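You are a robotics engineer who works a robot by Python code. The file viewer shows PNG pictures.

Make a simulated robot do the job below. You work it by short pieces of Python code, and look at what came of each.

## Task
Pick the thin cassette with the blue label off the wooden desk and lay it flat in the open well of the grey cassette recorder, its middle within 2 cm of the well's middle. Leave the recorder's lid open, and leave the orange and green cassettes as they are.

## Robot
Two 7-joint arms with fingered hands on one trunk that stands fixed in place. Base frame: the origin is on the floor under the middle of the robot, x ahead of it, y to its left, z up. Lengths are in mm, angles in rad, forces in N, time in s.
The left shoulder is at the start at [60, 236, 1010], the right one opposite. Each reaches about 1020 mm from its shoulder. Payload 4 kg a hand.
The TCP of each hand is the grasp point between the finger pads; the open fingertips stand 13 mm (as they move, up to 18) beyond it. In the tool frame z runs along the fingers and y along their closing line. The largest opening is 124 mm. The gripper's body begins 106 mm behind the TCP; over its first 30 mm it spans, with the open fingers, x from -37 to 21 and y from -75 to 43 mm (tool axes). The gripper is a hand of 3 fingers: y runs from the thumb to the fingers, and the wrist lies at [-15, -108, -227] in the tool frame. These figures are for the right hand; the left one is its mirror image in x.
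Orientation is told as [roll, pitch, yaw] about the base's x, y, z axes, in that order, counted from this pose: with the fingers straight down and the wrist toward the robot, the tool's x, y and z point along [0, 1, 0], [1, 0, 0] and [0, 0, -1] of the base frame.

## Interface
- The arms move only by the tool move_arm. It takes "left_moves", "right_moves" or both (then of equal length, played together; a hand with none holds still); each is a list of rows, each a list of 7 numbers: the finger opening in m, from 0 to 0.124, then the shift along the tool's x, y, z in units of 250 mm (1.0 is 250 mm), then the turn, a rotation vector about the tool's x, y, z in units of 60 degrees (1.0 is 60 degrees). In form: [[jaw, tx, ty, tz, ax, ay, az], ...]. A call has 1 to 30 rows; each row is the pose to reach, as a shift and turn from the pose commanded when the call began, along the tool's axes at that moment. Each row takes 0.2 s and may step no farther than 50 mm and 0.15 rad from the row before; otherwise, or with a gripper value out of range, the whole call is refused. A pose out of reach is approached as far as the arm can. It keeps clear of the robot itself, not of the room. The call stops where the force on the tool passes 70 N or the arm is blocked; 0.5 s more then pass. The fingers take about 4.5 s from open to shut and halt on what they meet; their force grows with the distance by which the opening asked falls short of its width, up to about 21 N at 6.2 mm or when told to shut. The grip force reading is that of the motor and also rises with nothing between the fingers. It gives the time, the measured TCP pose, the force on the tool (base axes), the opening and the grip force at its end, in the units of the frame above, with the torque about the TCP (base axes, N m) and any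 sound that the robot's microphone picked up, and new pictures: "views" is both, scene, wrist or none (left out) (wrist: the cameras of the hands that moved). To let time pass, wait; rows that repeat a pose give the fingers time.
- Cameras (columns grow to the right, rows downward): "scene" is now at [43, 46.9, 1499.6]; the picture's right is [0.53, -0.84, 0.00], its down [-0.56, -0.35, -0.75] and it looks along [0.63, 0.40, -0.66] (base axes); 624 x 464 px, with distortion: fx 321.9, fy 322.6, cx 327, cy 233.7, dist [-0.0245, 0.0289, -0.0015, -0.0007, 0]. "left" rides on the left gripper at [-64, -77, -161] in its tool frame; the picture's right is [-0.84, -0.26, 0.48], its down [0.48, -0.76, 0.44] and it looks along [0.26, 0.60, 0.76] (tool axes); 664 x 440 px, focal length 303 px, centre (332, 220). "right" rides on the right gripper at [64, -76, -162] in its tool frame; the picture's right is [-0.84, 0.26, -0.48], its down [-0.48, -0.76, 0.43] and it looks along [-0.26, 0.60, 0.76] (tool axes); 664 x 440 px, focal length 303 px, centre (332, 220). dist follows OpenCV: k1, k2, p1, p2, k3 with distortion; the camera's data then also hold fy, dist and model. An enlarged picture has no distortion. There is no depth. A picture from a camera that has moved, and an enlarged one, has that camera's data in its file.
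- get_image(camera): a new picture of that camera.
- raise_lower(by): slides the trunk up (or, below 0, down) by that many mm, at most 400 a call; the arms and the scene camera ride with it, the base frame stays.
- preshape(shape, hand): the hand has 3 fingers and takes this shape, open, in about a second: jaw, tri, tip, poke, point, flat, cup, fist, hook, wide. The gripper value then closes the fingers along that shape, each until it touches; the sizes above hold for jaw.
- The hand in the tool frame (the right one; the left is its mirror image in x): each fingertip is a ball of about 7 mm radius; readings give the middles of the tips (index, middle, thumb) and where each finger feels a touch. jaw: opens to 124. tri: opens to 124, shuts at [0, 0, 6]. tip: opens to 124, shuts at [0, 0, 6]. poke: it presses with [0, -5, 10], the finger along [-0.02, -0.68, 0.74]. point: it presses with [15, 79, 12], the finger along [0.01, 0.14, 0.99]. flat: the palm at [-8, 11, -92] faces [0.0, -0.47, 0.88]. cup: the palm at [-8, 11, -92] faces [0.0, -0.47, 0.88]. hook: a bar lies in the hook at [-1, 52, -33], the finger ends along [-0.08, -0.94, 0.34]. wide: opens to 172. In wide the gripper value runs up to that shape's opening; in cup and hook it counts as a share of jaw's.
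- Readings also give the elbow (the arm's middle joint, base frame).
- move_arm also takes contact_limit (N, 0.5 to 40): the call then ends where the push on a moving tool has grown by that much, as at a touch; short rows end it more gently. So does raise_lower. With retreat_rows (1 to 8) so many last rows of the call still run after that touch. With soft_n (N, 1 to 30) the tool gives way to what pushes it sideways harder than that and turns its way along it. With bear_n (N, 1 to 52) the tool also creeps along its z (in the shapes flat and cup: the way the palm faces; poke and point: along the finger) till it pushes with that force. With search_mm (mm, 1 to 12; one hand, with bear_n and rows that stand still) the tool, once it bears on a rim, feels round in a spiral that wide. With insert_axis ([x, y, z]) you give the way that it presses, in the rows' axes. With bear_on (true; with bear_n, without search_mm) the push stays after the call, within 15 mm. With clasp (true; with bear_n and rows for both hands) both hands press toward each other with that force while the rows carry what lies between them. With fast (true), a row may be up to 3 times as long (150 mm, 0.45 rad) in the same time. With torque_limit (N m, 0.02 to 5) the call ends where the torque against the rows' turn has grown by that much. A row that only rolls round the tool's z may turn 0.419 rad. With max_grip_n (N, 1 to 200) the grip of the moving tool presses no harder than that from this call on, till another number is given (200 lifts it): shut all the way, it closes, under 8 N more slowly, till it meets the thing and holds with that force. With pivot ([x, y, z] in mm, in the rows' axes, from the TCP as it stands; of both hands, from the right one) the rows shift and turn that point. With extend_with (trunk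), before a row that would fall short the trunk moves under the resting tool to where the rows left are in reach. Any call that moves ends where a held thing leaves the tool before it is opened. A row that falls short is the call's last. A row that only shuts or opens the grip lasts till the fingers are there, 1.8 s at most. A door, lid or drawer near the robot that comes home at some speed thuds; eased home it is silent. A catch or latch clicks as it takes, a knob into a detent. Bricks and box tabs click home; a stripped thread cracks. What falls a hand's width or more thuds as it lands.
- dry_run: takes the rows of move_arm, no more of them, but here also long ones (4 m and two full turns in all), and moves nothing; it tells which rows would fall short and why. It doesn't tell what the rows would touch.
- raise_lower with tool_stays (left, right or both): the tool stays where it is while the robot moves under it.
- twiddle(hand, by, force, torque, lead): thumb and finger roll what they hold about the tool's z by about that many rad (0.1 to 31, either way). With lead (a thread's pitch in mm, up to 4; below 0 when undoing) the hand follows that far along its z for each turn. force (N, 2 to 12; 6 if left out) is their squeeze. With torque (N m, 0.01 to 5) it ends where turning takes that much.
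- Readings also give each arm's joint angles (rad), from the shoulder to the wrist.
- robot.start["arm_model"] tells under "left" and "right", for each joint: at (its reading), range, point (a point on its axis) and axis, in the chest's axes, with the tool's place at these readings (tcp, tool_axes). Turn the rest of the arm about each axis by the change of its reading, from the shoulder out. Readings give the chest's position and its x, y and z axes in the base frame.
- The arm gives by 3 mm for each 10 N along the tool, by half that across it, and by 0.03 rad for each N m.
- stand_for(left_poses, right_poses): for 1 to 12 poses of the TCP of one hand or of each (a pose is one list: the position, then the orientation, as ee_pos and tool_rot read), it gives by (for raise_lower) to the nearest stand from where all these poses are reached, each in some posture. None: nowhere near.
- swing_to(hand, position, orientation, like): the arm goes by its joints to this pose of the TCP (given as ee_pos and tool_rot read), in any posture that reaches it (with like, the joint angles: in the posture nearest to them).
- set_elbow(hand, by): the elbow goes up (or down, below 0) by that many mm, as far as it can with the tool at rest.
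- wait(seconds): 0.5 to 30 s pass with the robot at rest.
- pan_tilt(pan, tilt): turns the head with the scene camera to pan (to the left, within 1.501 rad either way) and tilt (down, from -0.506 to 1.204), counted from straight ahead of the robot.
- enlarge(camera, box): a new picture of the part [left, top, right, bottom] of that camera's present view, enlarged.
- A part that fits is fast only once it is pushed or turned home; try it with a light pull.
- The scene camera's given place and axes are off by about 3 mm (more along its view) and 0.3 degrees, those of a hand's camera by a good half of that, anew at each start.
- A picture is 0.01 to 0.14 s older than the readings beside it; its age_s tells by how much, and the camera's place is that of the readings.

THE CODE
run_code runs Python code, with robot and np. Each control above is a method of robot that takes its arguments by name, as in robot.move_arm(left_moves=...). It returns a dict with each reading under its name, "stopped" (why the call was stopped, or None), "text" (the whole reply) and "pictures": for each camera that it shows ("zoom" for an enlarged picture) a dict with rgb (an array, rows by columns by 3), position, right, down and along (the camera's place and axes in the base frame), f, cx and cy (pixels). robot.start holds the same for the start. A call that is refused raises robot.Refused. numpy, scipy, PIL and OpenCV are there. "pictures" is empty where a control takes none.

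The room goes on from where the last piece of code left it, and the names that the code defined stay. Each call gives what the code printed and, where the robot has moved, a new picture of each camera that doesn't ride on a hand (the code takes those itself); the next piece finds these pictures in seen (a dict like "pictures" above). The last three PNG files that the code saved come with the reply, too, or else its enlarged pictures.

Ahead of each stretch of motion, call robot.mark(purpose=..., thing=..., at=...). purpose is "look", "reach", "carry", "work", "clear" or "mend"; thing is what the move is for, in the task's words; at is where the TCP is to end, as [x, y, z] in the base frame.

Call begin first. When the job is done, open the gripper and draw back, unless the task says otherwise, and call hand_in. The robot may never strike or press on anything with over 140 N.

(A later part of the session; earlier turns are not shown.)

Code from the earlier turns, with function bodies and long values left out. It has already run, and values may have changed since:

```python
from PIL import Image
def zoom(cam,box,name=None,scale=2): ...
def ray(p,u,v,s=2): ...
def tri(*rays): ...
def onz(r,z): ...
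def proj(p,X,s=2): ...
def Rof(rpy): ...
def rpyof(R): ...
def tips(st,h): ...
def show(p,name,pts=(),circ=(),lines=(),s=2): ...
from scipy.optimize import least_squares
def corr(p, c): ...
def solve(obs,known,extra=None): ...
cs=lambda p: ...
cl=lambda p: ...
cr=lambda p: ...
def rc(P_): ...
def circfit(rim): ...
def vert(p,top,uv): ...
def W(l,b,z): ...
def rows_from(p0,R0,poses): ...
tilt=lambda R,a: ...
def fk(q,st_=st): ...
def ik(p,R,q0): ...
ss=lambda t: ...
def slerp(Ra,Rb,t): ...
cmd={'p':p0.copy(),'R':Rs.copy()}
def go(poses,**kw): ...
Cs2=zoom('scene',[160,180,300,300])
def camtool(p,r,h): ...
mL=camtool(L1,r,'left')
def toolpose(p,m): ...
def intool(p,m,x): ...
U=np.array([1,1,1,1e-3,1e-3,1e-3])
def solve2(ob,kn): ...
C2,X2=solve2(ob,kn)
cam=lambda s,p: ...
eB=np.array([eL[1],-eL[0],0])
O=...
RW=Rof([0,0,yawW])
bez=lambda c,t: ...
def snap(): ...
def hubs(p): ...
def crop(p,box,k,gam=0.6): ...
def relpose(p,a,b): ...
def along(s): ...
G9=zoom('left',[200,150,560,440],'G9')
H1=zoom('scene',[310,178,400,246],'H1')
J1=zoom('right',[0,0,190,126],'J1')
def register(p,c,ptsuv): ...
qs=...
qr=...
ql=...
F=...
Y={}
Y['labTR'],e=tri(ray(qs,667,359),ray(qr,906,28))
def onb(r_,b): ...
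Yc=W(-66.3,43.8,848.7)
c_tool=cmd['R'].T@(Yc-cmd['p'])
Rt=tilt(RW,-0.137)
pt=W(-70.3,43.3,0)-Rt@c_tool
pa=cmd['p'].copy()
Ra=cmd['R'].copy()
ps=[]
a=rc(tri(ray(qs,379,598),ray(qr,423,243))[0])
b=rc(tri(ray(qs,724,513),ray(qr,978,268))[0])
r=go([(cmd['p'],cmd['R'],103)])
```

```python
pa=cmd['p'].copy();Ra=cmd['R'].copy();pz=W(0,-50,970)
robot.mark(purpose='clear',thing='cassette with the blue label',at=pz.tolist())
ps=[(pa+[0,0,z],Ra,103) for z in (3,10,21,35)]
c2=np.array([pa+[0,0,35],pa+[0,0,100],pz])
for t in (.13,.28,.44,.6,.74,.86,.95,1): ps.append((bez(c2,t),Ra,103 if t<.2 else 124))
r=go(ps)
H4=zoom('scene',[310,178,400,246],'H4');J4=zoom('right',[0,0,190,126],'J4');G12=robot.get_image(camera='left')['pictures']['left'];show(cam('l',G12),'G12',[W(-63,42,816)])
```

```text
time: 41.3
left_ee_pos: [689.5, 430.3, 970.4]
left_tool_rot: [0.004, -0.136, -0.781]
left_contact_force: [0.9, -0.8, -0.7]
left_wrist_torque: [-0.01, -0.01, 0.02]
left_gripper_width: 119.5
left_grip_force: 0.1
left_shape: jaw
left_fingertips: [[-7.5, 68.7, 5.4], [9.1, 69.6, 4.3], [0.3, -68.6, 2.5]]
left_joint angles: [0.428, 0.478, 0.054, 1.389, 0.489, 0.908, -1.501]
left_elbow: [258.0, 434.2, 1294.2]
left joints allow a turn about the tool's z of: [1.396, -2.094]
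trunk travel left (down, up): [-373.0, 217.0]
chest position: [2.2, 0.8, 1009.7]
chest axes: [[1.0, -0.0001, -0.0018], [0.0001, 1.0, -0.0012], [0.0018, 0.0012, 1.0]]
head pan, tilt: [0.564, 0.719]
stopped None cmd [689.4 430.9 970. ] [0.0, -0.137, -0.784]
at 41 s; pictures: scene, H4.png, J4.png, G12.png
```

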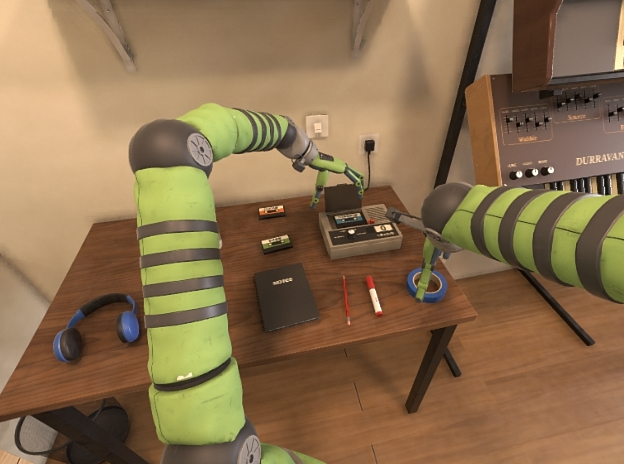

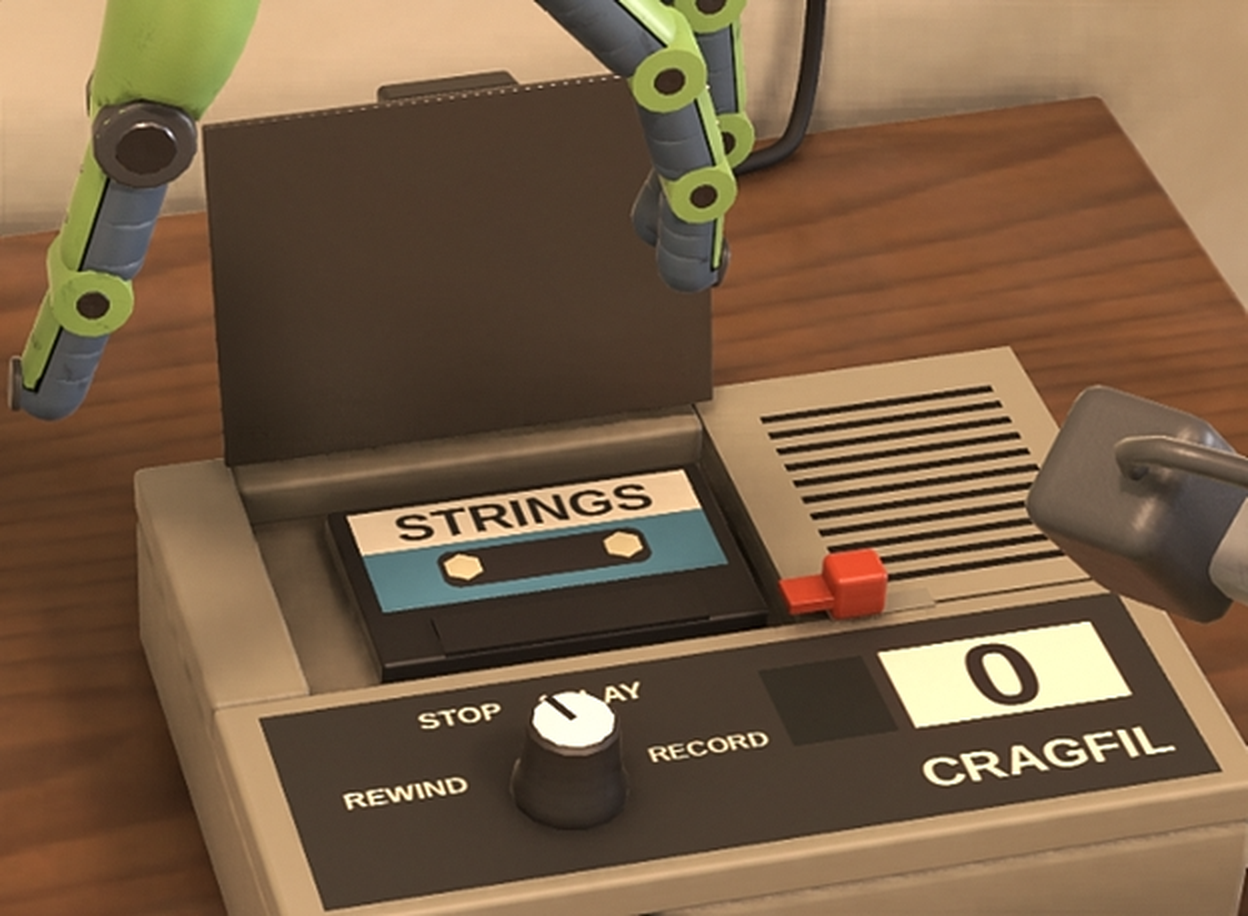

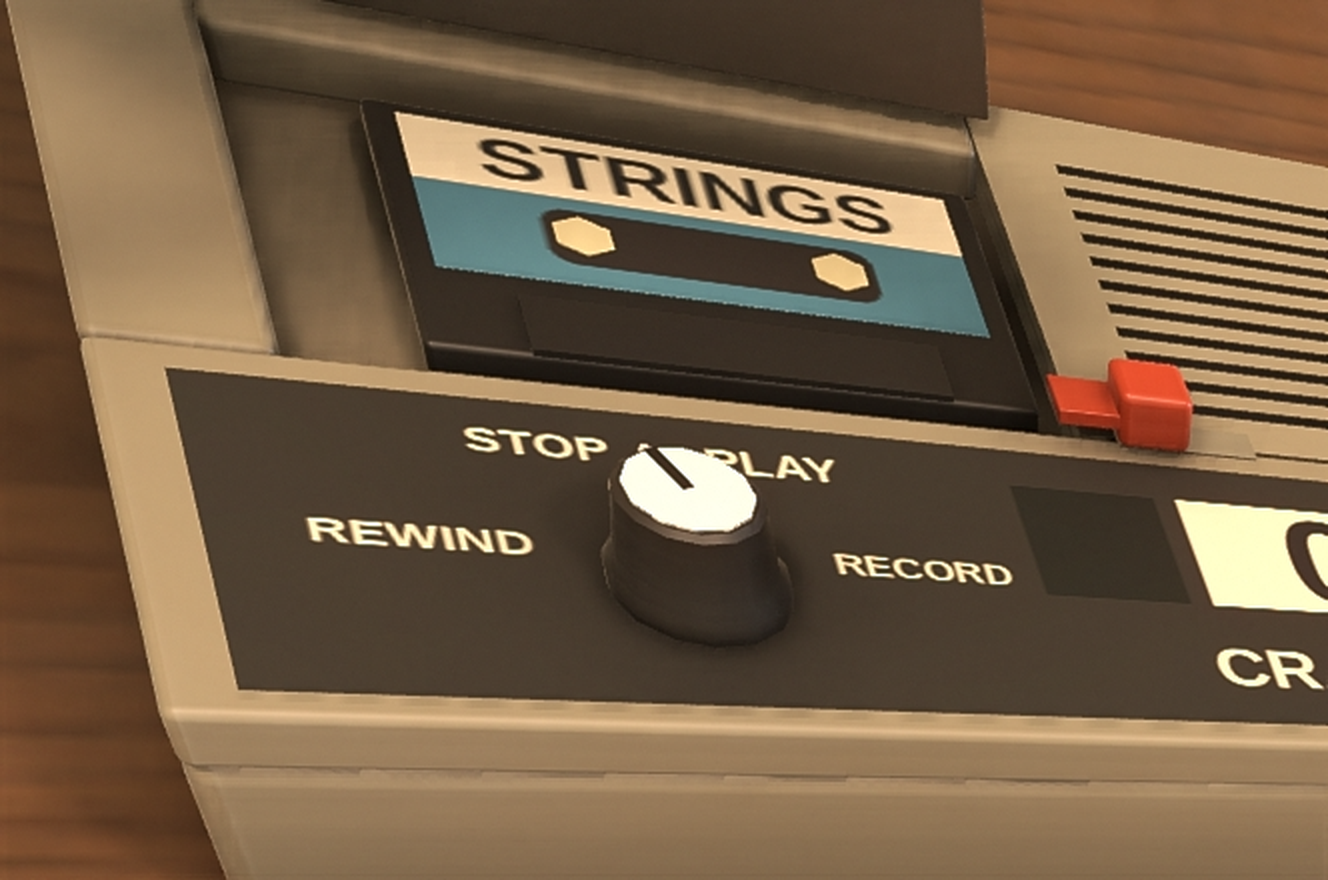

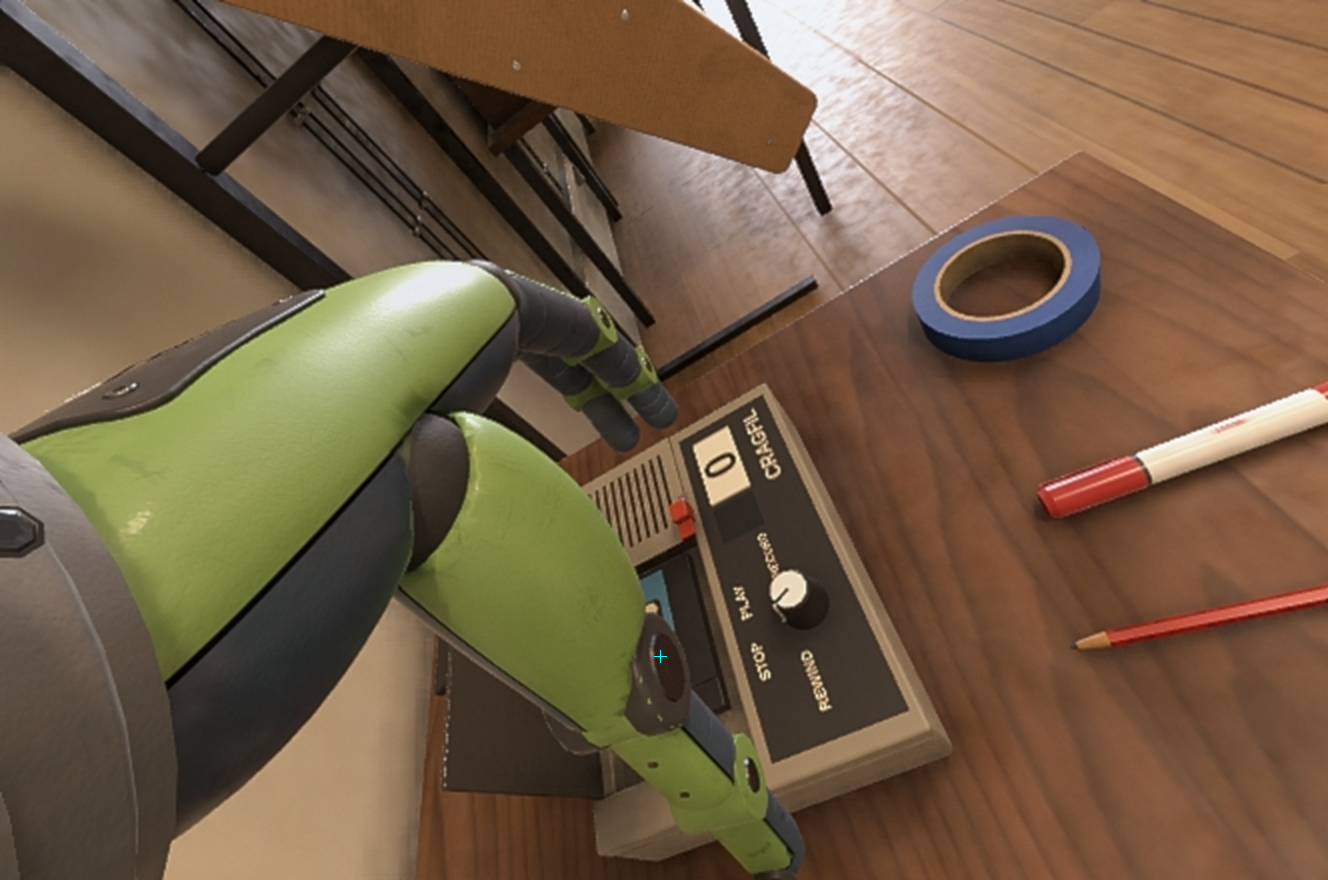

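```python
Q=np.array([rc(tri(ray(qs,*a),ray(qr,*b))[0]) for a,b in (((383,613),(435,266)),((728,563),(990,338)),((683,469),(944,200)),((345,515),(395,112)))]);print(Q)
mid=(Q[0]+Q[1])/2+[0,11.5,0];print('middle',mid,'offset',np.hypot(mid[0]+63.0,mid[1]-41.7))
E=zoom('scene',[160,180,300,300]);Image.fromarray(np.hstack([Cs2['rgb'][:,350:],E['rgb'][:,350:]])).resize((1096,916),Image.LANCZOS).save('cmp.png')
```

```text
[[ -26.3   30.1  815.9]
 [-116.8   32.   814. ]
 [-117.5   73.1  813.3]
 [ -26.7   72.1  814.6]]
middle [-71.6  42.5 815. ] offset 8.599155416052348
at 41 s; pictures: cmp.png
```

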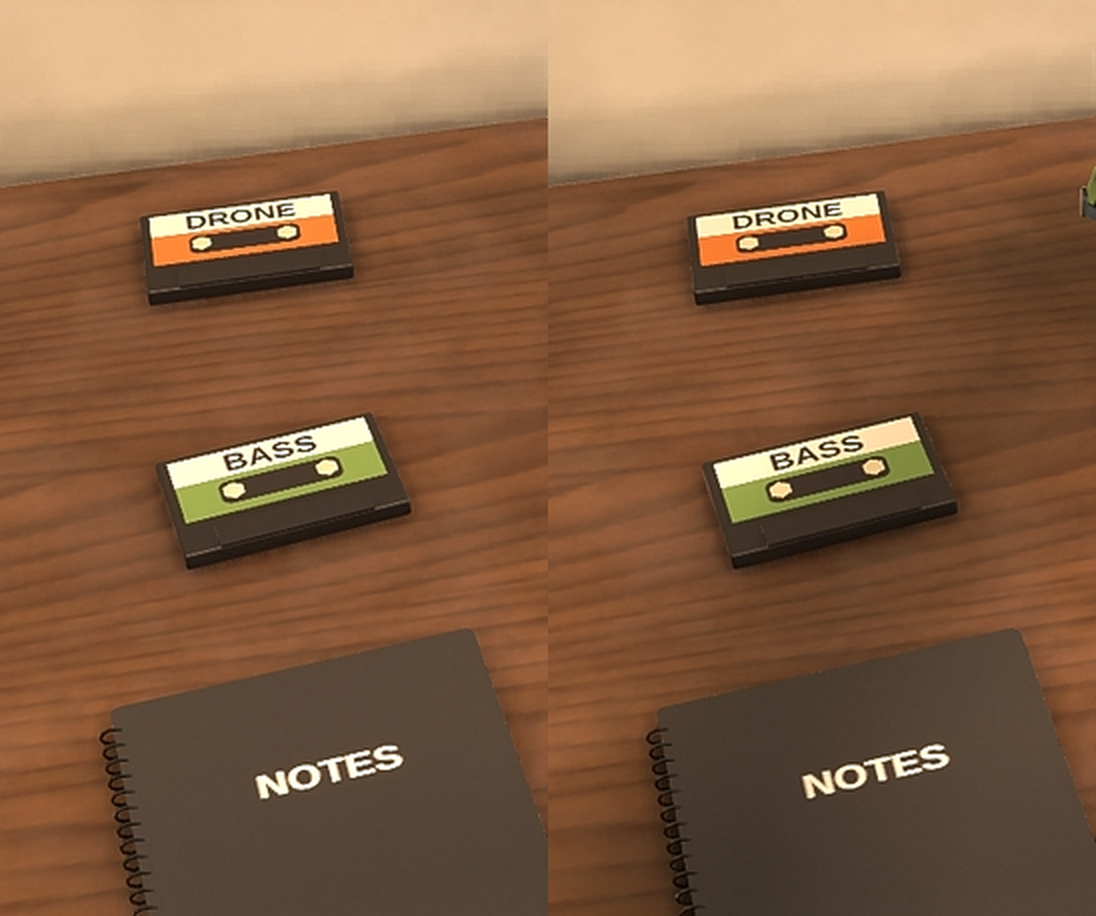

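Request:
hand_in()

```text
Handed in.
```

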